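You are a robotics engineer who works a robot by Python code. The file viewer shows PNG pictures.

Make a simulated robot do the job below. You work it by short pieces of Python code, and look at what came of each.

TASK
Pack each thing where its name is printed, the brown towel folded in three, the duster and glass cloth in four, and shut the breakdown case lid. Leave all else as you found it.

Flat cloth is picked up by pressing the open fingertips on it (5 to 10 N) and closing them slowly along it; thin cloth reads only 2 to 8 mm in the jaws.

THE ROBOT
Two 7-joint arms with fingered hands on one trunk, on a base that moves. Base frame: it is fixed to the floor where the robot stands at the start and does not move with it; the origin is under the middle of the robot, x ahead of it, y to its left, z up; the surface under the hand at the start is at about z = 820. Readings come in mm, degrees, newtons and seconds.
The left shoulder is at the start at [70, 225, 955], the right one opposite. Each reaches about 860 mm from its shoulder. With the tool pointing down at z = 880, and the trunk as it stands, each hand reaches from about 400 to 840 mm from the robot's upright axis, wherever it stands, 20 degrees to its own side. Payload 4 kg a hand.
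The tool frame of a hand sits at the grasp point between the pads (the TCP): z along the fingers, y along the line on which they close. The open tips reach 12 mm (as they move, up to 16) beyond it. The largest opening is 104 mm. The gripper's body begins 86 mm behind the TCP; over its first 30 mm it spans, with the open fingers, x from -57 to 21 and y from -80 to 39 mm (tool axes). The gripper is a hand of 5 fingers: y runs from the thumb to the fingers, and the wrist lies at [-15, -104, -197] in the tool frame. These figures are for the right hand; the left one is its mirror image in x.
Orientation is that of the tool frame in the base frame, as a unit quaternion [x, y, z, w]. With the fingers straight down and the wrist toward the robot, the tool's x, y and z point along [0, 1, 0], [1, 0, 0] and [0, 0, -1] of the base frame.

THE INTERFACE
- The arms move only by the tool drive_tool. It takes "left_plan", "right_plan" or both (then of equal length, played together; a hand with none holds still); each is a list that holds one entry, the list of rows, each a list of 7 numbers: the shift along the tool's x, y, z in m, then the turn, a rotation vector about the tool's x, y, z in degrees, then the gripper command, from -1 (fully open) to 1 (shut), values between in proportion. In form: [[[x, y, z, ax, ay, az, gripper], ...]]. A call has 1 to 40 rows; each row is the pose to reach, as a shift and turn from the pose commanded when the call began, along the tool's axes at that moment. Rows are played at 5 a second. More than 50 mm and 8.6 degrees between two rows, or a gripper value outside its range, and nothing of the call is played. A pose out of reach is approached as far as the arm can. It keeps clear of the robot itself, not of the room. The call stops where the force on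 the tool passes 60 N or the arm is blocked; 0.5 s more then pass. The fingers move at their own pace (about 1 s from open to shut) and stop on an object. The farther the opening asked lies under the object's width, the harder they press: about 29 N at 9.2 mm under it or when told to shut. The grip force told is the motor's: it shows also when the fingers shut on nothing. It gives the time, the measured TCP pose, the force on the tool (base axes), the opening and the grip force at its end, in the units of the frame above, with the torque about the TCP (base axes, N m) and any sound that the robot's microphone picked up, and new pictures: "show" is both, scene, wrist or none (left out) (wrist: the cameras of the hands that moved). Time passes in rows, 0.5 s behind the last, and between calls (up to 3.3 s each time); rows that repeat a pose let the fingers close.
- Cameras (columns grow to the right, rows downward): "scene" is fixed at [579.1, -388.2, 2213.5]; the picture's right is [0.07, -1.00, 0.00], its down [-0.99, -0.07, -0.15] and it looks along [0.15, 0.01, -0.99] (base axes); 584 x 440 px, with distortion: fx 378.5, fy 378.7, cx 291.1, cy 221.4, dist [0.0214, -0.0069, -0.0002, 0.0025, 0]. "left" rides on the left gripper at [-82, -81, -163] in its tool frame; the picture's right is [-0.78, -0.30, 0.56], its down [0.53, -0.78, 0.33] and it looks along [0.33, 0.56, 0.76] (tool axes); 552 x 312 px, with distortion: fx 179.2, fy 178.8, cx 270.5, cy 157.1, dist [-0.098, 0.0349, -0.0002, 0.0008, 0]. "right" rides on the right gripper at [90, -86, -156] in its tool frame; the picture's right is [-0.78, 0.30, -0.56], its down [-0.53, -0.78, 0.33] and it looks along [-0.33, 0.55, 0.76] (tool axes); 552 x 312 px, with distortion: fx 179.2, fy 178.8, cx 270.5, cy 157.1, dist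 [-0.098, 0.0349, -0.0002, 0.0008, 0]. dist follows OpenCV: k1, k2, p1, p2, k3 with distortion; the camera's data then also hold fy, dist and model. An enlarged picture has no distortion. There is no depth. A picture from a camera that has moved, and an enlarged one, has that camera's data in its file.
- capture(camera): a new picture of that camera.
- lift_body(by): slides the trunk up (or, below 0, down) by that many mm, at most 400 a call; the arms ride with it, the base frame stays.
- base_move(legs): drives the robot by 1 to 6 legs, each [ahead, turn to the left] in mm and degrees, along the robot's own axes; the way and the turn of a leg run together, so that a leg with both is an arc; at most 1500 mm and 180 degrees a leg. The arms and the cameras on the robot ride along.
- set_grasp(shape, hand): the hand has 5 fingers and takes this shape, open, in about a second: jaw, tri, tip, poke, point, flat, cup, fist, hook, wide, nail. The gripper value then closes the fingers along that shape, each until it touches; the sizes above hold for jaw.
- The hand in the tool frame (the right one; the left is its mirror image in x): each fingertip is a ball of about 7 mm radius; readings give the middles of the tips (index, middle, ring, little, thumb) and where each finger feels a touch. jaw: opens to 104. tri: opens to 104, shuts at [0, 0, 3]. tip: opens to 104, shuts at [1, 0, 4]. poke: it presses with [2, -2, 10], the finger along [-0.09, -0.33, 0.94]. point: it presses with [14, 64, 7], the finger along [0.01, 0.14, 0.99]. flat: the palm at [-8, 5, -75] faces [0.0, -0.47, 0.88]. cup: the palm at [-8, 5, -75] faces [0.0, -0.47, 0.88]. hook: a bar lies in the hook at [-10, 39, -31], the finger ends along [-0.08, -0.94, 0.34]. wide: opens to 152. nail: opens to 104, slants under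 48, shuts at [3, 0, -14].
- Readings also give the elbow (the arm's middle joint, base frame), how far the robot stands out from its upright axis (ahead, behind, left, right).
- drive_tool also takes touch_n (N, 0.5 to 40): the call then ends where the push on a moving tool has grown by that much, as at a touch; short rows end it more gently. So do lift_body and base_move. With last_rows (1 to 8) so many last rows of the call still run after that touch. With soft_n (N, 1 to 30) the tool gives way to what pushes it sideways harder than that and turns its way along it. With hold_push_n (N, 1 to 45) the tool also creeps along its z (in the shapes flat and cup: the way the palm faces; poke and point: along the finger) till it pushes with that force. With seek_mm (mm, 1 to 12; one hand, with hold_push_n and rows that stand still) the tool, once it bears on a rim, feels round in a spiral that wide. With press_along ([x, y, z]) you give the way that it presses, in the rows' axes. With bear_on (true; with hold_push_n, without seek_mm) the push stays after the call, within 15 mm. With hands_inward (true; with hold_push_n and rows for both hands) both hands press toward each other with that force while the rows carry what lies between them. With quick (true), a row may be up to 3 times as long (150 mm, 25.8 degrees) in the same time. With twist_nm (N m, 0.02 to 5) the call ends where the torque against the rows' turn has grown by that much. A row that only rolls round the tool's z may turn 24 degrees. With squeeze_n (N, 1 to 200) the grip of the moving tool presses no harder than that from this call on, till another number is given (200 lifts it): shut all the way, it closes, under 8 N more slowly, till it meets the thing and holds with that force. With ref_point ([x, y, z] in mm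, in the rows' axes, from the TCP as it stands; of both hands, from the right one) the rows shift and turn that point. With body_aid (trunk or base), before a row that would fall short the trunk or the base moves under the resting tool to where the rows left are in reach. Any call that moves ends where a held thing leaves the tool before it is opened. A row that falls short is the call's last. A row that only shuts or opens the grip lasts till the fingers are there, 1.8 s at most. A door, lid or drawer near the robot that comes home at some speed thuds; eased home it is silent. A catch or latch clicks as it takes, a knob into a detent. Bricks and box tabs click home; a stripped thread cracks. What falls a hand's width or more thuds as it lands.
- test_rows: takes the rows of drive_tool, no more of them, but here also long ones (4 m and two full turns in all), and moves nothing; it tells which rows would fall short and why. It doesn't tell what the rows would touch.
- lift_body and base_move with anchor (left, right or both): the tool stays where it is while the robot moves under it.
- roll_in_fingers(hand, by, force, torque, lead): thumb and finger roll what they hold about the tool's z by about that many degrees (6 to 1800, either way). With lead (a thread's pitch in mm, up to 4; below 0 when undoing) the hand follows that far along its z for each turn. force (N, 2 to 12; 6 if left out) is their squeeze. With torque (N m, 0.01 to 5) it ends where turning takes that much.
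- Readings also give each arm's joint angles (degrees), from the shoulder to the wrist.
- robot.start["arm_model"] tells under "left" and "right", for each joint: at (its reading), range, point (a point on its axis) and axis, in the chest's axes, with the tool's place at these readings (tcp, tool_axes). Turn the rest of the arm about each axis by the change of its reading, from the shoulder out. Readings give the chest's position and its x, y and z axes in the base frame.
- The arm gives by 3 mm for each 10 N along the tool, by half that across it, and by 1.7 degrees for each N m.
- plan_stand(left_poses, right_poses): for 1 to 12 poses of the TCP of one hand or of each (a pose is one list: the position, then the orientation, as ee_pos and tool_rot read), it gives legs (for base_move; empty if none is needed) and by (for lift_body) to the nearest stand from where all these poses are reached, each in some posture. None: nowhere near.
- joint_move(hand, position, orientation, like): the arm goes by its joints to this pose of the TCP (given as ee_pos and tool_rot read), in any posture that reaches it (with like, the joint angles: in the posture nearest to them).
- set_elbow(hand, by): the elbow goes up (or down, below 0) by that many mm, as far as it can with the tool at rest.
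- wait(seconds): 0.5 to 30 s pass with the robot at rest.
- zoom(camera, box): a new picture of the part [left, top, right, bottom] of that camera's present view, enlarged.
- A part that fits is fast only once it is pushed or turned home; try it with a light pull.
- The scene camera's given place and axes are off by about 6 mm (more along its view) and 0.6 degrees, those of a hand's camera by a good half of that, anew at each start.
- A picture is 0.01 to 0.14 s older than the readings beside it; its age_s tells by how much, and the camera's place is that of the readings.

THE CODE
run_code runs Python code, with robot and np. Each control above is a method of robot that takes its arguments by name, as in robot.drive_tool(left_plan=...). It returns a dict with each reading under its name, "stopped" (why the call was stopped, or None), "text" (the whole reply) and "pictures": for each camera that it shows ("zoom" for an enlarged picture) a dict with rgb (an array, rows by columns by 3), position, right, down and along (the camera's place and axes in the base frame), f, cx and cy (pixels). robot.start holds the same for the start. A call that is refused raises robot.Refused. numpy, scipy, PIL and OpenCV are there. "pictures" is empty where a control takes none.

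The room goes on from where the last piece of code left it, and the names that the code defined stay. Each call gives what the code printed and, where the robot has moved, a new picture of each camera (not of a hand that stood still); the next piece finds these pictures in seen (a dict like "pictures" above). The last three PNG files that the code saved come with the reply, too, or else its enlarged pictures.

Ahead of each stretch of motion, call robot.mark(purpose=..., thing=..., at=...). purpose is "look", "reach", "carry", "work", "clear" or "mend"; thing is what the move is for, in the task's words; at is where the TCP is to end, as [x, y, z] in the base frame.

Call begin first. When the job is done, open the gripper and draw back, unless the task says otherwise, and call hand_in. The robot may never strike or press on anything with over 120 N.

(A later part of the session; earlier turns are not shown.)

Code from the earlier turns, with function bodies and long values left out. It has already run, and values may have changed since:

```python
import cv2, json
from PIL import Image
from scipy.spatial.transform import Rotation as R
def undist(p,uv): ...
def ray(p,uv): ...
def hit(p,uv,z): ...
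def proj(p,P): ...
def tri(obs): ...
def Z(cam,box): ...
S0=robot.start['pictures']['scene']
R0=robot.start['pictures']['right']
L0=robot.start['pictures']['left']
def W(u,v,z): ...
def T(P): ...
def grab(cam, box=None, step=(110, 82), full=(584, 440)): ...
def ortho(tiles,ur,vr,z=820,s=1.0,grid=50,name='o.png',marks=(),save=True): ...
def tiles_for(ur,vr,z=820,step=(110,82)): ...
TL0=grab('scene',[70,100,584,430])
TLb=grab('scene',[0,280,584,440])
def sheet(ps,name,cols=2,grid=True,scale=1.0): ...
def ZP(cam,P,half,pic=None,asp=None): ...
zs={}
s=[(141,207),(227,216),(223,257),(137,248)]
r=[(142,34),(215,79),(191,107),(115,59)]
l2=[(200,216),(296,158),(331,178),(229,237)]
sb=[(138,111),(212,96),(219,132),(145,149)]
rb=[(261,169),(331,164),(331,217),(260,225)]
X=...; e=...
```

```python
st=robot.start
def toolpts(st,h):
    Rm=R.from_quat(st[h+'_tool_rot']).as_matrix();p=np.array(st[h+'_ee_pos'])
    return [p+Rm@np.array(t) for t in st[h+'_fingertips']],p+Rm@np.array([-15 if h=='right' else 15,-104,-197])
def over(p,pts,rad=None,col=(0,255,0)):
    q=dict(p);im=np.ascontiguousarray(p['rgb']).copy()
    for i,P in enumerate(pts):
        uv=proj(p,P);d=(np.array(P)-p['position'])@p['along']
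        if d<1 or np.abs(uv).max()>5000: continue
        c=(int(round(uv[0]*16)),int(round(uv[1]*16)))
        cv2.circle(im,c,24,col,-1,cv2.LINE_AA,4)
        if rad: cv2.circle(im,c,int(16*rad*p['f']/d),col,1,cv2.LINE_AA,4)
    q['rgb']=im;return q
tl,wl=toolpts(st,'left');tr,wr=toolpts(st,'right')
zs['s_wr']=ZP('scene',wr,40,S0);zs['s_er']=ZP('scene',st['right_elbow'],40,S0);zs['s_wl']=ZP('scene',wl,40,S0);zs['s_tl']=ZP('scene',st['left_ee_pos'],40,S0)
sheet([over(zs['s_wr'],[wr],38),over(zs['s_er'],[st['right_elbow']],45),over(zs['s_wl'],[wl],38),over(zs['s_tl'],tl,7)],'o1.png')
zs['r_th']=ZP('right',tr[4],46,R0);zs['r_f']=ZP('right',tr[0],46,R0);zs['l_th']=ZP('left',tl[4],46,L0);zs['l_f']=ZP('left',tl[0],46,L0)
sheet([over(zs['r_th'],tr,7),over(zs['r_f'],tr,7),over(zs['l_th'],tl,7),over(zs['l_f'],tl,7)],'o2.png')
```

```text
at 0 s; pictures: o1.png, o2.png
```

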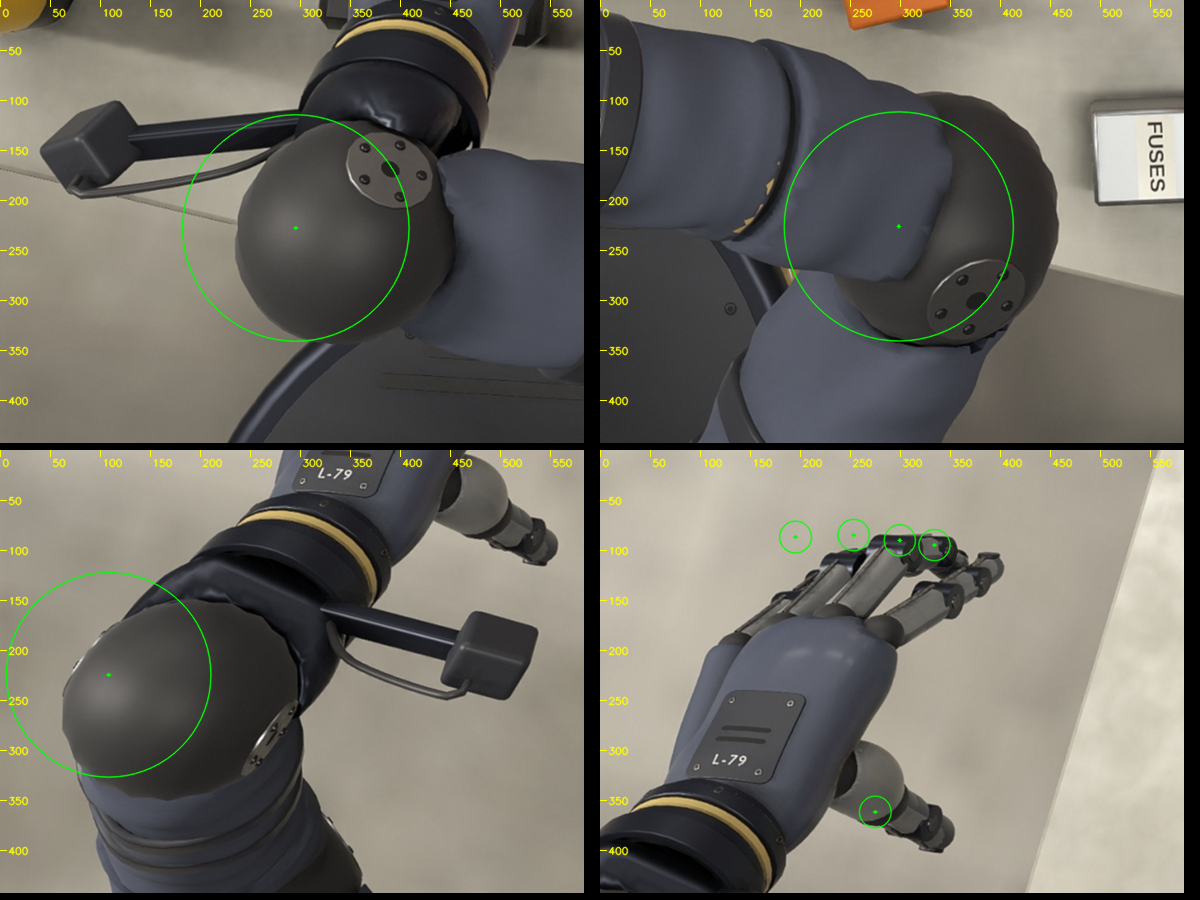

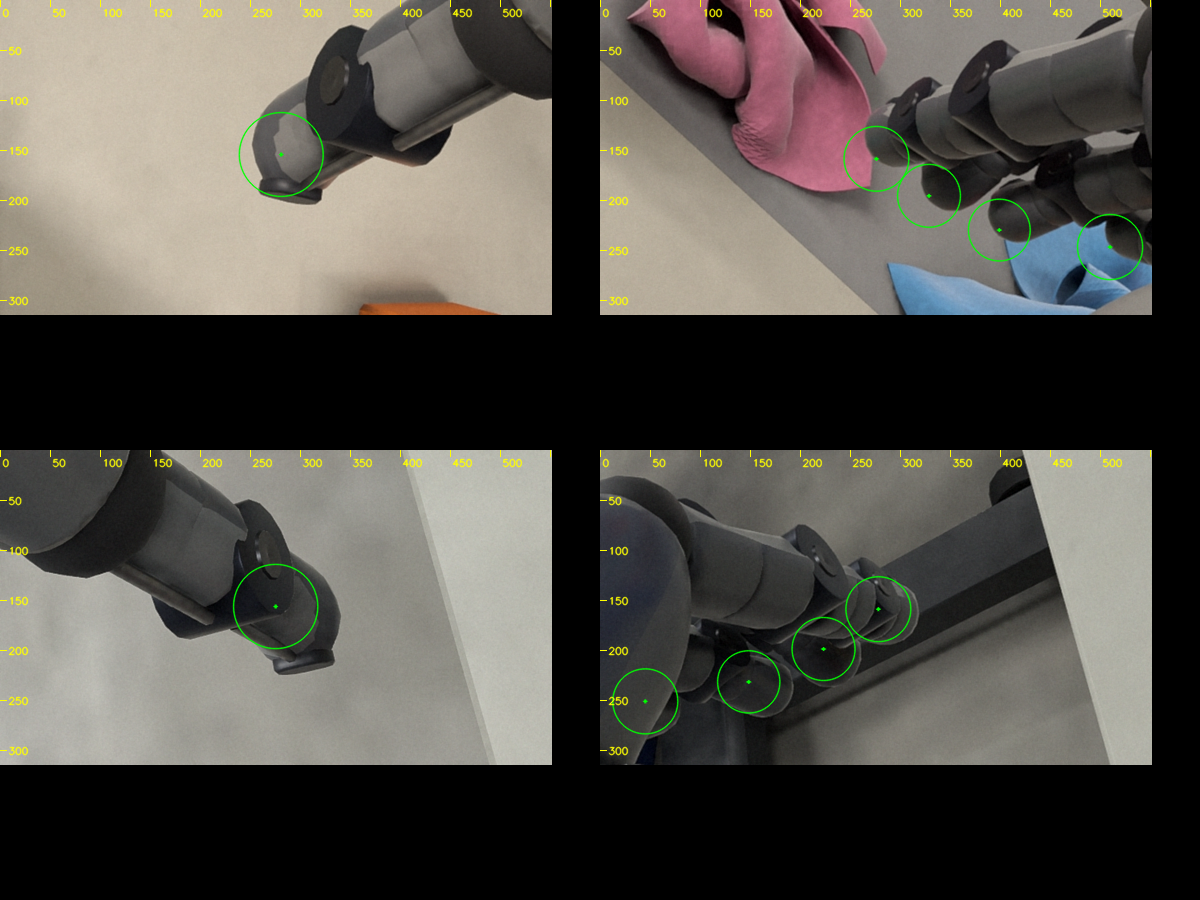

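```python
from scipy.optimize import least_squares
CAL={'scene':np.zeros(6),'left':np.zeros(6),'right':np.zeros(6)}
def C(p,cal=None):
    if 'raw' in p: p=p['raw']
    c=(cal or CAL)[p['cam']]
    M=np.c_[p['right'],p['down'],p['along']]
    U_,_,Vt=np.linalg.svd(M);M=U_@Vt
    M2=M@R.from_rotvec(np.radians(c[3:])).as_matrix()
    q=dict(p);q['raw']=p;q['position']=np.array(p['position'])+M@c[:3];q['right']=M2[:,0];q['down']=M2[:,1];q['along']=M2[:,2]
    return q
for k,p in zs.items(): p['cam']={'s':'scene','r':'right','l':'left'}[k[0]]
S0['cam']='scene';R0['cam']='right';L0['cam']='left'
for p in TL0+TLb: p['cam']='scene'
def Z(cam,box):
    p=dict(robot.zoom(camera=cam,box=[int(b) for b in box])['pictures']['zoom']);p['cam']=cam;return C(p)
def CAP(cam):
    p=dict(robot.capture(camera=cam)['pictures'][cam]);p['cam']=cam;return C(p)
def ZP(cam,P,half,pic=None):
    if pic is None: pic=CAP(cam) if cam!='scene' else S0
    pic=C(pic);uv=proj(pic,P);h,w=pic['rgb'].shape[:2];hy=half*h/w
    cx=np.clip(uv[0],half,w-half);cy=np.clip(uv[1],hy,h-hy)
    return Z(cam,[cx-half,cy-hy,cx+half,cy+hy])
def tiles_for(ur,vr,z=820,step=(110,82)):
    c=np.array([W(u,v,z) for u in ur for v in vr]);uv=proj(C(S0),c)
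    return grab('scene',[uv[:,0].min()-2,uv[:,1].min()-2,uv[:,0].max()+2,uv[:,1].max()+2],step)
KN=[] # (pic,uv,P,sigma_mm)
FREE={} # name: dict(obs=[(pic,uv,sig)],z=None)
KN+=[(zs['s_wr'],(346,231),wr,1.2),(zs['s_er'],(345,218),np.array([346,-358.5,1078.3]),2.5),(zs['s_wl'],(181,250),wl,1.5),(zs['s_tl'],(334,381),tl[4],1.5),(zs['s_tl'],(384,116),tl[0],1.5)]
KN+=[(zs['r_th'],(294,147),tr[4],1),(zs['r_f'],(293,140),tr[0],1),(zs['r_f'],(352,182),tr[1],1),(zs['r_f'],(418,215),tr[2],1)]
KN+=[(zs['l_th'],(298,168),tl[4],1),(zs['l_f'],(288,163),tl[0],1),(zs['l_f'],(231,207),tl[1],1),(zs['l_f'],(162,240),tl[2],1)]
for i in range(4): FREE['pl%d'%i]=dict(obs=[(zs['s_pl'],s[i],.7),(zs['r_pl'],r[i],.7),(zs['l_pl'],l2[i],.7)])
for i in range(4): FREE['bu%d'%i]=dict(obs=[(zs['s_bf'],sb[i],.7),(zs['r_b'],rb[i],.7)])
FREE['torch']=dict(obs=[(zs['l_t'],(364,81),.7),(zs['s_torch'],(184,221),.7)])
FREE['soap']=dict(obs=[(zs['r_pl'],(365,164),.8),(zs['s_pl'],(406,229),1)])
def BA(verbose=True):
    names=list(FREE);cams=['scene','left','right']
    x0=np.concatenate([CAL[c] for c in cams]+[tri([(C(o[0]),o[1]) for o in FREE[n]['obs']])[0] for n in names])
    nk=[undist(p,uv)[0] for p,uv,_,_ in KN];nf={n:[undist(o[0],o[1])[0] for o in FREE[n]['obs']] for n in names}
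    def e(q,n,P):
        d=P-q['position'];z=d@q['along'];v=np.array([d@q['right']-n[0]*z,d@q['down']-n[1]*z]);return v/np.sqrt(1+0.5*n@n)
    def f(x,rep=False):
        cal={c:x[6*i:6*i+6] for i,c in enumerate(cams)};out=[];cache={}
        def cc(p):
            if id(p) not in cache: cache[id(p)]=C(p,cal)
            return cache[id(p)]
        out+=[cal['scene']/[6,6,10,.6,.6,.6],cal['left']/[3.5,3.5,4,.35,.35,.35],cal['right']/[3.5,3.5,4,.35,.35,.35]]
        for (p,uv,P,sg),n in zip(KN,nk):
            v=e(cc(p),n,P);out.append(v/sg)
            if rep and np.abs(v/sg).max()>1.5: print('known',p['cam'],uv,v)
        for j,n in enumerate(names):
            P=x[18+3*j:21+3*j];vs=[]
            for o,m in zip(FREE[n]['obs'],nf[n]):
                v=e(cc(o[0]),m,P);out.append(v/o[2]);vs.append(np.linalg.norm(v))
            if FREE[n].get('z') is not None: out.append([(P[2]-FREE[n]['z'][0])/FREE[n]['z'][1]])
            FREE[n]['P']=P.copy()
            if rep and verbose: print(n,T(P),np.round(vs,1))
        return np.concatenate(out)
    so=least_squares(f,x0,loss='soft_l1',f_scale=2)
    f(so.x,True)
    for i,c in enumerate(cams): CAL[c]=so.x[6*i:6*i+6].copy();print(c,np.round(CAL[c],2).tolist())
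BA()
# more shared points: table corner, mat corner, cloth corners
P1=W(343,412,820);P2=W(730,412,820);P3=W(945,440,822)
zs['s_c1']=ZP('scene',P1,25);zs['l_c1']=ZP('left',P1,46,L0);zs['s_c2']=ZP('scene',W(830,380,820),45);zs['l_c2']=ZP('left',W(830,380,820),56,L0);zs['r_c2']=ZP('right',W(800,330,820),56,R0);zs['r_c3']=ZP('right',W(560,-430,850),70,R0)
sheet([zs[k] for k in ['s_c1','l_c1','s_c2','l_c2','r_c2','r_c3']],'o1.png')
```

```text
pl0 [575.1 176.4 859.2] [0.5 0.4 0.1]
pl1 [579.2 138.6 859.3] [0.3 0.6 0.4]
pl2 [561.4 136.4 857.8] [0.4 0.3 0.3]
pl3 [557.6 174.4 858.2] [0.3 0.2 0.3]
bu0 [ 474.6 -226.6  868.3] [0.4 0.4]
bu1 [ 489.9 -261.2  868.4] [0.2 0.1]
bu2 [ 473.5 -268.4  868.8] [0.1 0.1]
bu3 [ 457.8 -233.9  869. ] [0.1 0.1]
torch [429.2 241.3 970.2] [0. 0.]
soap [590.4  56.9 867.2] [0.2 0.3]
scene [-0.57, 0.46, -8.78, 0.06, -0.55, 0.94]
left [-2.61, -1.21, 0.96, 0.08, 0.0, 0.12]
right [-2.59, 2.44, 3.8, -0.25, -0.23, -0.3]
at 0 s; pictures: o1.png
```

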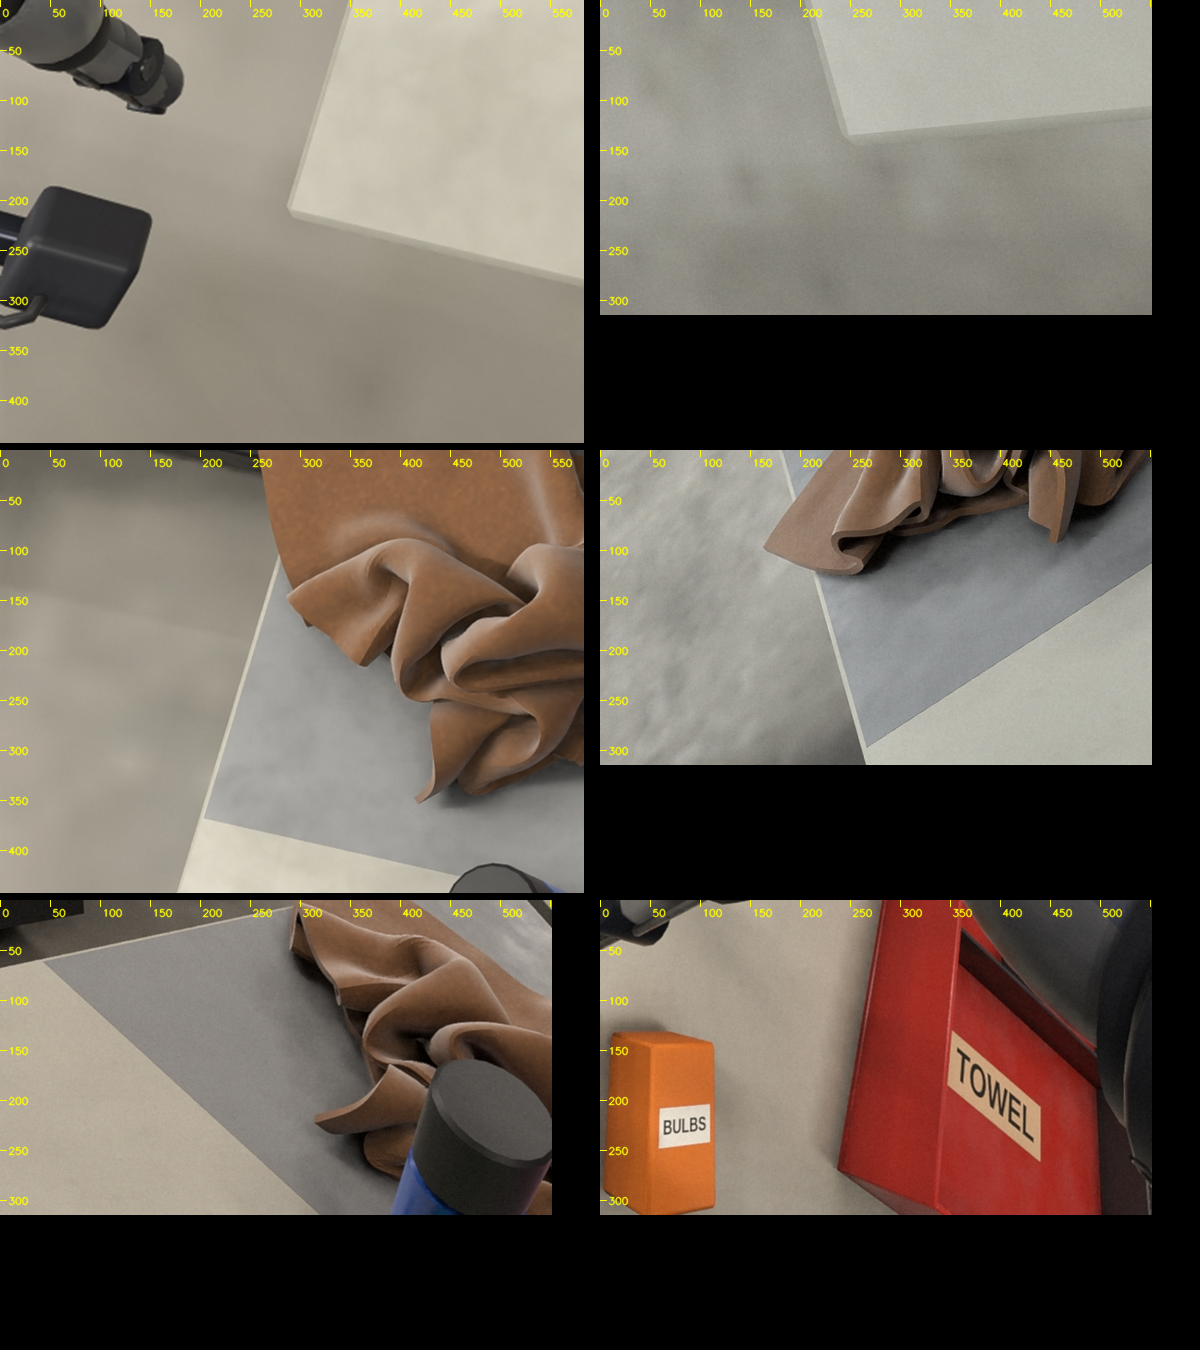

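```python
FREE['tabFL']=dict(obs=[(zs['s_c1'],(292,208),.8),(zs['l_c1'],(249,135),.8)],z=(820,2))
FREE['matL']=dict(obs=[(zs['s_c2'],(204,368),.7),(zs['l_c2'],(267,297),.8),(zs['r_c2'],(44,62),1)],z=(820,2))
zs['s_k1']=ZP('scene',W(600,-530,850),48);zs['s_k2']=ZP('scene',W(850,-530,850),48)
zs['s_k3']=ZP('scene',W(620,-940,850),40);zs['s_k4']=ZP('scene',W(820,-940,850),40)
BA()
sheet([zs[k] for k in ['s_k2','s_k4','s_k1','s_k3']],'o1.png')
```

```text
pl0 [575.5 176.4 858.4] [0.6 0.4 0.2]
pl1 [579.6 138.6 858.6] [0.3 0.6 0.4]
pl2 [561.8 136.3 857.1] [0.4 0.2 0.3]
pl3 [557.9 174.4 857.5] [0.2 0.2 0.2]
bu0 [ 474.6 -227.1  867.9] [0.4 0.4]
bu1 [ 489.9 -261.8  868.1] [0.2 0.1]
bu2 [ 473.4 -268.9  868.5] [0.1 0.1]
bu3 [ 457.7 -234.4  868.6] [0.1 0.1]
torch [429.5 241.2 970.4] [0. 0.]
soap [590.7  56.7 866.6] [0.2 0.3]
tabFL [347.4 416.4 819.9] [0.2 0.2]
matL [736.6 407.5 821.5] [0.1 0.3 0.1]
scene [-0.33, 0.8, -10.24, 0.08, -0.52, 0.99]
left [-2.71, -1.95, 1.08, -0.14, 0.04, 0.1]
right [-2.75, 2.22, 3.97, -0.31, -0.18, -0.3]
at 0 s; pictures: o1.png
```

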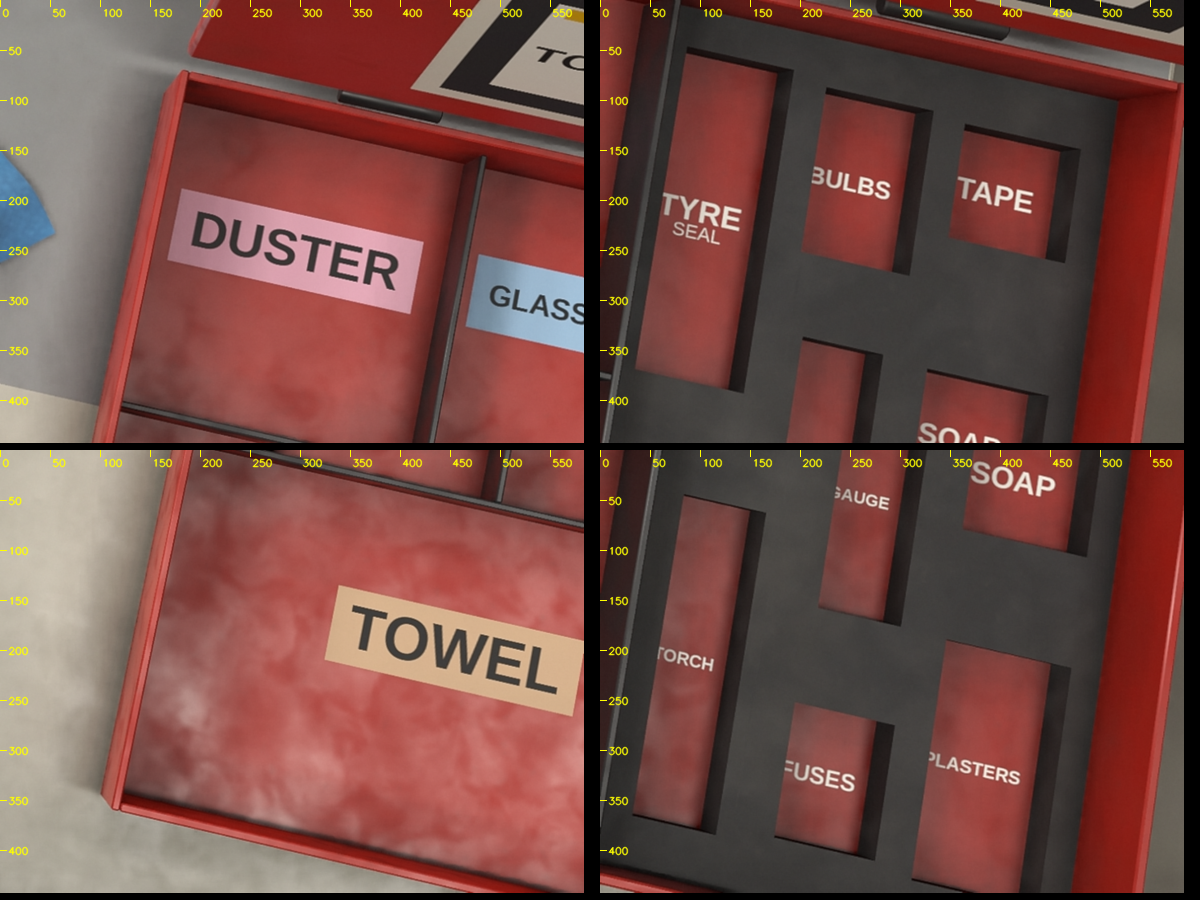

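```python
FREE['twFL']=dict(obs=[(zs['s_k1'],(339,136),.7),(zs['r_c3'],(352,131),1.5)])
FREE['twFR']=dict(obs=[(zs['s_k1'],(584,191),3),(zs['r_c3'],(441,208),1.5)]);del FREE['twFR']
FREE['twNR']=dict(obs=[(zs['s_k1'],(572,266),.7),(zs['r_c3'],(440,261),1.5)])
FREE['caseFLtop']=dict(obs=[(zs['s_k1'],(114,359),1),(zs['r_c3'],(335,308),1.5)])
FREE['caseFLbot']=dict(obs=[(zs['s_k1'],(102,344),1),(zs['r_c3'],(238,269),1.5)],z=(821,2))
BA()
def vh(p,bot,top,z0):
    p=C(p);B=hit(p,bot,z0);zz=np.arange(z0,z0+450,.5);H=np.array([hit(p,top,z) for z in zz]);i=np.argmin(np.linalg.norm(H[:,:2]-B[:2],axis=1));return T(B),zz[i],np.linalg.norm(H[i,:2]-B[:2])
k3,k4=C(zs['s_k3']),C(zs['s_k4'])
print('foam depth',vh(k4,(176,72),(194,69),824),vh(k4,(315,113),(333,110),824),vh(k4,(459,152),(481,148),824),vh(k3,(449,213),(471,218),824))
print('wall over foam',vh(k4,(519,99),(577,88),852))
print('divider',vh(zs['s_k2'],(464,163),(484,156),824))
print('tape',vh(zs['s_tape'],(267,206),(308,235),820))
print('can',vh(zs['s_can'],(342,229),(203,174),820))
print('torch',vh(zs['s_torch'],(364,193),(184,221),820))
print('fuses',vh(zs['s_bf'],(491,274),(497,285),820))
print('table front',T(hit(C(S0),(500,416),820)),T(hit(C(S0),(88,318),820)))
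```

```text
pl0 [575.9 176.4 858.3] [0.6 0.4 0.2]
pl1 [580.  138.6 858.5] [0.3 0.6 0.4]
pl2 [562.1 136.3 857. ] [0.4 0.3 0.3]
pl3 [558.3 174.3 857.4] [0.2 0.2 0.2]
bu0 [ 474.9 -227.5  866.4] [0.4 0.4]
bu1 [ 490.2 -262.3  866.5] [0.1 0.1]
bu2 [ 473.7 -269.4  866.9] [0.1 0.1]
bu3 [ 458.  -234.8  867.1] [0.1 0. ]
torch [429.6 241.1 970.4] [0. 0.]
soap [591.1  56.7 866. ] [0.2 0.3]
tabFL [347.5 416.2 819.9] [0.2 0.2]
matL [737.  407.7 821.5] [0.2 0.2 0.2]
twFL [ 657.  -551.6  827.4] [0. 0.]
twNR [ 610.5 -699.8  826.6] [0.1 0.5]
caseFLtop [ 508.5 -437.5  896.3] [0. 0.]
caseFLbot [ 508.8 -436.9  821.7] [0.1 0.6]
scene [-0.78, 0.68, -11.82, 0.11, -0.49, 0.94]
left [-2.64, -1.92, 1.09, -0.13, 0.02, 0.06]
right [-2.44, 2.34, 4.65, -0.3, -0.25, -0.22]
foam depth (array([ 888.1, -884.8,  824. ]), np.float64(844.0), np.float64(0.4392653686082442)) (array([ 881.7, -956. ,  824. ]), np.float64(842.0), np.float64(0.09711010802670354)) (array([  876.9, -1029.1,   824. ]), np.float64(844.5), np.float64(0.6275019218076552)) (array([  641.4, -1026.2,   824. ]), np.float64(844.0), np.float64(0.36869304307633516))
wall over foam (array([  904. , -1040.3,   852. ]), np.float64(901.5), np.float64(0.9945896114301026))
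divider (array([ 912.6, -629.4,  824. ]), np.float64(864.0), np.float64(2.132154692710296))
tape (array([ 440.8, -740.3,  820. ]), np.float64(861.5), np.float64(0.0719299921770492))
can (array([709.2, 172.1, 820. ]), np.float64(974.5), np.float64(0.24197600747535153))
torch (array([429.9, 241.5, 820. ]), np.float64(969.5), np.float64(0.4150763802315378))
fuses (array([ 427.7, -420.3,  820. ]), np.float64(856.0), np.float64(0.9824878515622867))
table front [  325.5 -1073.    820. ] [344.4 411.4 820. ]
at 0 s; pictures: none, as the robot has not moved
```

```python
a=hit(C(S0),(500,416),820);b=hit(C(zs['s_c1']),(290,211),820);print(np.degrees(np.arctan2(-(b-a)[0],(b-a)[1])))
a=hit(C(zs['s_k1']),(114,359),896);b=hit(C(zs['s_k2']),(186,73),896);print(np.degrees(np.arctan2((b-a)[1],(b-a)[0])))
TH=np.radians(-9.3)
EU=np.array([np.cos(TH),np.sin(TH),0]);EV=np.array([-np.sin(TH),np.cos(TH),0])
PK=dict(tyre=('s_k4',[(88,47),(194,69),(144,393),(36,369)]),bulbs=('s_k4',[(227,87),(333,110),(309,275),(202,251)]),tape=('s_k4',[(365,124),(481,148),(465,263),(349,238)]),
 torch=('s_k3',[(84,44),(166,62),(115,385),(33,366)]),fuses=('s_k3',[(196,253),(295,275),(274,410),(175,387)]),plasters=('s_k3',[(347,190),(471,218),(None),(312,429)]))
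def pockets(zf=846):
    out={}
    for n,(k,c) in PK.items():
        P=T(hit(C(zs[k]),np.array([x for x in c if x is not None],float),zf));out[n]=P;print(n,P[:,:2].tolist().__repr__()[:0],np.round(P[:,:2],1).tolist())
    print('gauge',T(hit(C(zs['s_k4']),np.array([(203,337),(283,354)],float),zf))[:,:2].round(1).tolist(),T(hit(C(zs['s_k3']),np.array([(301,176),(219,157)],float),zf))[:,:2].round(1).tolist())
    print('soap',T(hit(C(zs['s_k4']),np.array([(328,369),(449,395)],float),zf))[:,:2].round(1).tolist(),T(hit(C(zs['s_k3']),np.array([(486,107),(364,78)],float),zf))[:,:2].round(1).tolist())
pockets()
def H(k,uv,z): return T(hit(C(zs[k] if isinstance(k,str) else k),np.array(uv,float),z))
print('case top corners',H('s_k1',(114,359),896),H('s_k2',(186,73),896),H('s_k4',(580,85),896))
print('dividers',H('s_k2',(484,156),866),H('s_k2',(121,406),866),H('s_k4',(10,375),866))
print('plasters',H('s_pl',[(143,104),(262,117),(225,361),(104,349)],857.5))
print('bulbs',H('s_bf',[(115,55),(212,27),(246,188),(148,212)],866.5))
print('fuses',H('s_bf',[(379,292),(497,285),(500,375),(382,380)],856))
print('tape',H('s_tape',[(308,235),(217,233),(399,238),(308,140),(308,331)],861.5))
print('can',H('s_can',[(203,174),(132,176),(275,174),(203,104),(203,245)],974.5))
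print('torch',H('s_torch',[(184,221),(135,222),(238,220),(186,167),(186,274)],970))
print('soap',H('r_pl',[(365,164),(309,164),(422,166),(365,113),(365,215)],866))
for z in (845,850):print('gauge',H('r_g',[(88,74),(409,140),(376,205),(345,147)],z))
print('gauge bottom',H('r_g',[(71,96),(361,224),(385,214)],820))
zs['r_g2']=ZP('right',W(470,30,830),60,R0)
sheet([zs['r_g2'],ZP('scene',W(470,30,840),30)],'o1.png')
TL0=[C(p) for p in TL0]
_=ortho(TL0,(300,1100),(-1120,480),820,0.8,100,'o2.png')
```

```text
-9.354413081226387
-9.67411059214583
tyre  [[898.4, -819.4], [898.9, -872.5], [735.8, -872.1], [735.8, -818.9]]
bulbs  [[893.5, -889.7], [893.5, -942.6], [810.1, -942.5], [810.4, -889.5]]
tape  [[890.0, -959.0], [890.5, -1016.4], [832.5, -1016.2], [832.4, -959.1]]
torch  [[694.9, -825.3], [695.0, -864.9], [541.7, -864.1], [541.8, -825.1]]
fuses  [[610.0, -892.2], [610.1, -939.3], [546.8, -938.6], [547.0, -891.7]]
plasters  [[654.5, -957.7], [654.4, -1016.7], [542.1, -957.2]]
gauge [[768.9, -896.2], [769.2, -935.5]] [[656.2, -935.4], [656.4, -896.2]]
soap [[766.8, -957.9], [767.1, -1017.1]] [[707.3, -1016.7], [708.1, -958.2]]
case top corners [ 514.1 -430.8  896. ] [ 923.4 -433.5  896. ] [  921.3 -1032.2   896. ]
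dividers [ 918.8 -618.4  866. ] [ 727.8 -437.9  866. ] [ 728.7 -799.4  866. ]
plasters [[618.1 196.2 857.5]
 [624.1 142.4 857.5]
 [516.3 130.1 857.5]
 [509.7 184.1 857.5]]
bulbs [[ 502.4 -203.6  866.5]
 [ 526.5 -248.3  866.5]
 [ 453.5 -282.4  866.5]
 [ 431.5 -237.2  866.5]]
fuses [[ 417.5 -358.6  856. ]
 [ 433.7 -415.5  856. ]
 [ 391.8 -425.9  856. ]
 [ 376.6 -369.   856. ]]
tape [[ 450.4 -734.4  861.5]
 [ 445.1 -708.3  861.5]
 [ 455.4 -760.6  861.5]
 [ 476.8 -729.9  861.5]
 [ 423.8 -739.   861.5]]
can [[706.7 181.4 974.5]
 [700.7 205.1 974.5]
 [712.  157.1 974.5]
 [730.2 187.9 974.5]
 [683.  174.8 974.5]]
torch [[426.3 246.9 970. ]
 [422.4 263.  970. ]
 [430.7 229.1 970. ]
 [443.7 251.3 970. ]
 [409.7 241.2 970. ]]
soap [[590.4  64.6 866. ]
 [571.2  85.1 866. ]
 [611.1  40.9 866. ]
 [613.7  83.  866. ]
 [568.3  47.2 866. ]]
gauge [[449.6  95.  845. ]
 [484.7   0.5 845. ]
 [462.5  -3.7 845. ]
 [471.8  17.3 845. ]]
gauge [[449.4  94.6 850. ]
 [484.1   1.4 850. ]
 [462.1  -2.8 850. ]
 [471.3  17.9 850. ]]
gauge bottom [[443.   96.  820. ]
 [456.8  -8.  820. ]
 [463.5 -13.1 820. ]]
at 0 s; pictures: o1.png, o2.png
```

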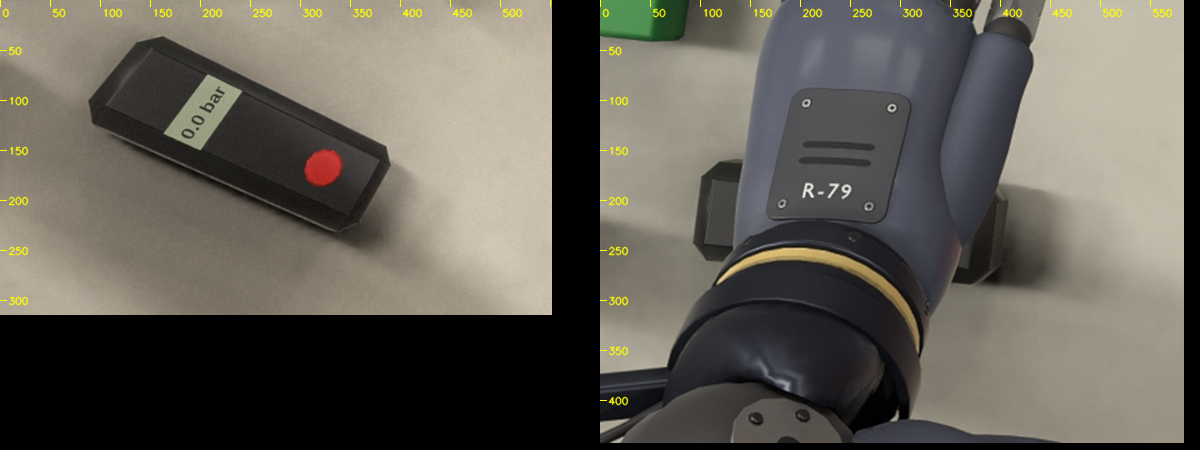

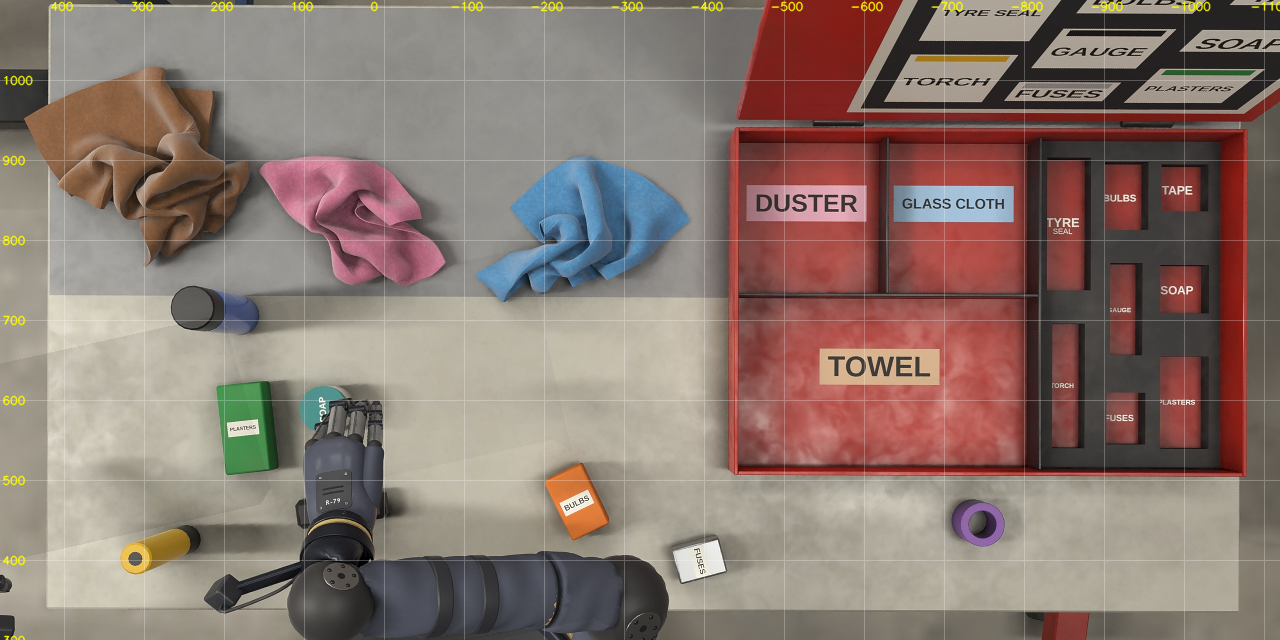

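```python
AM=robot.start['arm_model']
class Arm:
    def __init__(s,h):
        m=AM[h];s.h=h;s.q0=np.array(m['at']);s.rng=np.array(m['range']);s.pt=np.array(m['point']);a=np.array(m['axis']);s.ax=a/np.linalg.norm(a,axis=1,keepdims=True)
        s.tcp=np.array(m['tcp']);M=np.array(m['tool_axes']).T;U_,_,Vt=np.linalg.svd(M);s.R0=U_@Vt
        s.K=[np.array([[0,-x[2],x[1]],[x[2],0,-x[0]],[-x[1],x[0],0]]) for x in s.ax];s.K2=[k@k for k in s.K]
    def fk(s,q):
        Rm=np.eye(3);t=np.zeros(3);P=[];A=[]
        d=np.radians(np.asarray(q)-s.q0)
        for i in range(7):
            P.append(Rm@s.pt[i]+t);A.append(Rm@s.ax[i])
            Ri=np.eye(3)+np.sin(d[i])*s.K[i]+(1-np.cos(d[i]))*s.K2[i]
            t=t+Rm@(s.pt[i]-Ri@s.pt[i]);Rm=Rm@Ri
        return Rm@s.tcp+t,Rm@s.R0,np.array(P),np.array(A)
    def ik(s,p,Rt,q,it=60,mar=3):
        q=np.array(q,float);lo=s.rng[:,0]+mar;hi=s.rng[:,1]-mar
        for k in range(it):
            x,Rm,P,A=s.fk(q)
            e=np.r_[p-x,200*R.from_matrix(Rt@Rm.T).as_rotvec()]
            if np.abs(e).max()<0.3: break
            J=np.vstack([np.cross(A,x-P).T,200*A.T])
            w=np.clip(np.minimum(q-lo,hi-q)/25,0.03,1)
            n=np.linalg.norm(e);e2=e*min(1,100/n)
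            dq=np.degrees(w*(J.T@np.linalg.solve((J*w)@J.T+100*np.eye(6),e2)))
            q=np.clip(q+dq,lo,hi)
        return q,np.abs(e).max()
    def sols(s,p,Rt,n=14,seed=0):
        g=np.random.default_rng(seed);out=[]
        for i in range(n):
            q=s.rng[:,0]+(s.rng[:,1]-s.rng[:,0])*(0.15+0.7*g.random(7))
            q,e=s.ik(p,Rt,q)
            if e<1: out.append(q)
        return out
    def margin(s,q): return np.minimum(q-s.rng[:,0],s.rng[:,1]-q).min()
ARM={h:Arm(h) for h in ('left','right')}
def RZ(a): return R.from_euler('z',a,degrees=True).as_matrix()
RDOWN=np.array([[0,1,0],[1,0,0],[0,0,-1.]]).T
THd=np.degrees(TH)
def ORI(psi=0,pitch=0,roll=0):
    # psi: yaw of tool y from table +u (ccw); pitch>0 tips fingers toward +y (forward); roll about tool y (>0 tips fingers toward tool +x)
    return RZ(THd+psi)@RDOWN@R.from_euler('x',-pitch,degrees=True).as_matrix()@R.from_euler('y',roll,degrees=True).as_matrix()
def tochest(stand,P,Rt):
    u,v,hd,z=stand;Rc=RZ(THd+hd);return Rc.T@(P-W(u,v,z)),Rc.T@Rt
def best(h,stand,P,Rt,n=10):
    p,r=tochest(stand,P,Rt);ss=ARM[h].sols(p,r,n)
    if not ss: return None
    q=max(ss,key=ARM[h].margin);return q
print(ARM['left'].fk(st['left_joint angles'])[0],ORI(0,30)[:,2],ORI(0,0,30)[:,2])
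for h in ARM:
    x,Rm,P,A=ARM[h].fk(ARM[h].q0);print(np.linalg.norm(P[3]-P[1]),np.linalg.norm(P[5]-P[3]),Rm.T@A[6],Rm.T@(P[5]-x))
    q=ARM[h].q0.copy()
    for e in (2,10,20,30,45): q[3]=e;P=ARM[h].fk(q)[2];print(e,np.linalg.norm(P[5]-P[1]))
zs['s_l1']=Z('scene',[340,130,460,230]);zs['s_l2']=Z('scene',[460,140,584,250])
sheet([zs['s_l1'],zs['s_l2']],'o1.png')
```

```text
[513.3 330.1   6.6] [ 0.5 -0.1 -0.9] [ 0.1  0.5 -0.9]
330.6442347902047 310.6229064315766 [-0.  -0.6 -0.8] [  15.  -104.5 -197.2]
2 640.6197400298114
10 641.0693027957756
20 637.2447074446054
30 628.5751528311746
45 606.6413036569616
330.58265229742466 310.6691165854759 [0.  0.6 0.8] [ -15.  -104.5 -197.3]
2 640.6035047526381
10 641.0543996185792
20 637.2315246790943
30 628.5637387065667
45 606.6325981245163
at 0 s; pictures: o1.png
```

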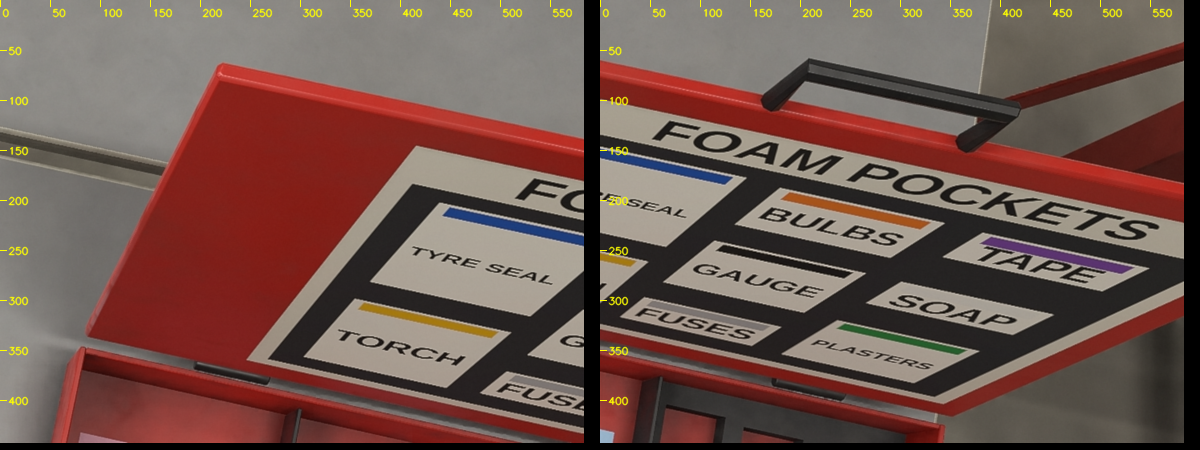

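```python
for z in (900,910,920): print('lid bottom L',H('s_l1',(88,333),z),'R',H('s_l2',(352,416),z))
for z in (1270,1290,1310,1330,1350): print('lid top L',H('s_l1',(220,72),z),'posts',H('s_l2',(170,104),z),H('s_l2',(365,145),z),'bar',H('s_l2',(210,66),z+38),H('s_l2',(415,110),z+38))
POCK=dict(tyre=(817.2,-845.7),bulbs=(851.9,-916.1),tape=(861.4,-987.7),torch=(618.4,-844.9),fuses=(578.5,-915.5),plasters=(598.3,-987.1),gauge=(712.7,-915.8),soap=(737.3,-987.5))
def wristd(h,stand,P,Rt):
    p,r=tochest(stand,P,Rt);w=p+r@np.array([15 if h=='left' else -15,-104.5,-197.2]);return np.linalg.norm(w-ARM[h].pt[1])
for ua,va in ((70,-500),(70,-700),(150,-450),(150,-600),(220,-450)):
    print('stand',ua,va)
    for n,h,psis in (('plasters','left',[0]),('soap','left',[0,-30]),('tape','left',[0,-30]),('fuses','right',[0]),('gauge','right',[90,-90]),('torch','right',[90,-90]),('tyre','right',[90,-90]),('bulbs','right',[0,-90]),('tyre','left',[-90]),('bulbs','left',[0,-90])):
        for psi in psis:
            hs=[hd for hd in range(-120,91,10) if wristd(h,(ua,va,hd,1170),W(*POCK[n],860),ORI(psi))<625]
            print('  ',n,h,psi,(hs[0],hs[-1]) if hs else None,end=';')
    print()
```

```text
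lid bottom L [ 935.7 -434.   900. ] R [  930.8 -1038.6   900. ]
lid bottom L [ 933.4 -432.9  910. ] R [  928.5 -1033.    910. ]
lid bottom L [ 931.1 -431.8  920. ] R [  926.3 -1027.3   920. ]
lid top L [1022.2 -439.5 1270. ] posts [1022.  -691.2 1270. ] [1021.6 -815.8 1270. ] bar [1035.9 -695.8 1308. ] [1034.7 -821.9 1308. ]
lid top L [1014.  -436.4 1290. ] posts [1013.9 -682.8 1290. ] [1013.5 -804.7 1290. ] bar [1027.1 -686.9 1328. ] [1025.9 -810.2 1328. ]
lid top L [1005.9 -433.2 1310. ] posts [1005.7 -674.4 1310. ] [1005.3 -793.7 1310. ] bar [1018.2 -678.  1348. ] [1017.1 -798.6 1348. ]
lid top L [ 997.7 -430.1 1330. ] posts [ 997.5 -666.  1330. ] [ 997.1 -782.7 1330. ] bar [1009.4 -669.2 1368. ] [1008.3 -787.  1368. ]
lid top L [ 989.5 -426.9 1350. ] posts [ 989.3 -657.6 1350. ] [ 989.  -771.7 1350. ] bar [1000.6 -660.3 1388. ] [ 999.5 -775.4 1388. ]
stand 70 -500
   plasters left 0 (-120, -50);   soap left 0 (-120, -70);   soap left -30 (-120, -60);   tape left 0 (-120, -90);   tape left -30 (-120, -90);   fuses right 0 (-50, 90);   gauge right 90 (20, 40);   gauge right -90 (-10, 90);   torch right 90 (-20, 80);   torch right -90 (-30, 90);   tyre right 90 None;   tyre right -90 (20, 90);   bulbs right 0 (10, 70);   bulbs right -90 (30, 70);   tyre left -90 (-120, -60);   bulbs left 0 (-120, -70);   bulbs left -90 None;
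stand 70 -700
   plasters left 0 (-120, 0);   soap left 0 (-120, -30);   soap left -30 (-120, -20);   tape left 0 (-120, -50);   tape left -30 (-120, -50);   fuses right 0 (-70, 90);   gauge right 90 (0, 90);   gauge right -90 (-10, 90);   torch right 90 (-20, 90);   torch right -90 (-20, 90);   tyre right 90 (30, 80);   tyre right -90 (20, 90);   bulbs right 0 (0, 90);   bulbs right -90 (30, 90);   tyre left -90 (-110, -40);   bulbs left 0 (-120, -40);   bulbs left -90 (-110, -50);
stand 150 -450
   plasters left 0 (-120, -60);   soap left 0 (-120, -70);   soap left -30 (-120, -60);   tape left 0 (-120, -90);   tape left -30 (-120, -80);   fuses right 0 (-70, 90);   gauge right 90 (0, 50);   gauge right -90 (-30, 90);   torch right 90 (-30, 80);   torch right -90 (-50, 90);   tyre right 90 (30, 40);   tyre right -90 (0, 90);   bulbs right 0 (0, 70);   bulbs right -90 (10, 80);   tyre left -90 (-120, -50);   bulbs left 0 (-120, -70);   bulbs left -90 (-120, -70);
stand 150 -600
   plasters left 0 (-120, -20);   soap left 0 (-120, -40);   soap left -30 (-120, -30);   tape left 0 (-120, -50);   tape left -30 (-120, -50);   fuses right 0 (-90, 90);   gauge right 90 (-10, 90);   gauge right -90 (-30, 90);   torch right 90 (-40, 90);   torch right -90 (-60, 90);   tyre right 90 (10, 80);   tyre right -90 (0, 90);   bulbs right 0 (-10, 90);   bulbs right -90 (10, 90);   tyre left -90 (-120, -30);   bulbs left 0 (-120, -40);   bulbs left -90 (-120, -50);
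stand 220 -450
   plasters left 0 (-120, -60);   soap left 0 (-120, -60);   soap left -30 (-120, -50);   tape left 0 (-120, -70);   tape left -30 (-120, -70);   fuses right 0 (-80, 90);   gauge right 90 (-10, 60);   gauge right -90 (-40, 90);   torch right 90 (-40, 90);   torch right -90 (-70, 90);   tyre right 90 (0, 60);   tyre right -90 (-20, 90);   bulbs right 0 (-20, 80);   bulbs right -90 (-10, 90);   tyre left -90 (-120, -40);   bulbs left 0 (-120, -60);   bulbs left -90 (-120, -60);
at 0 s; pictures: none, as the robot has not moved
```

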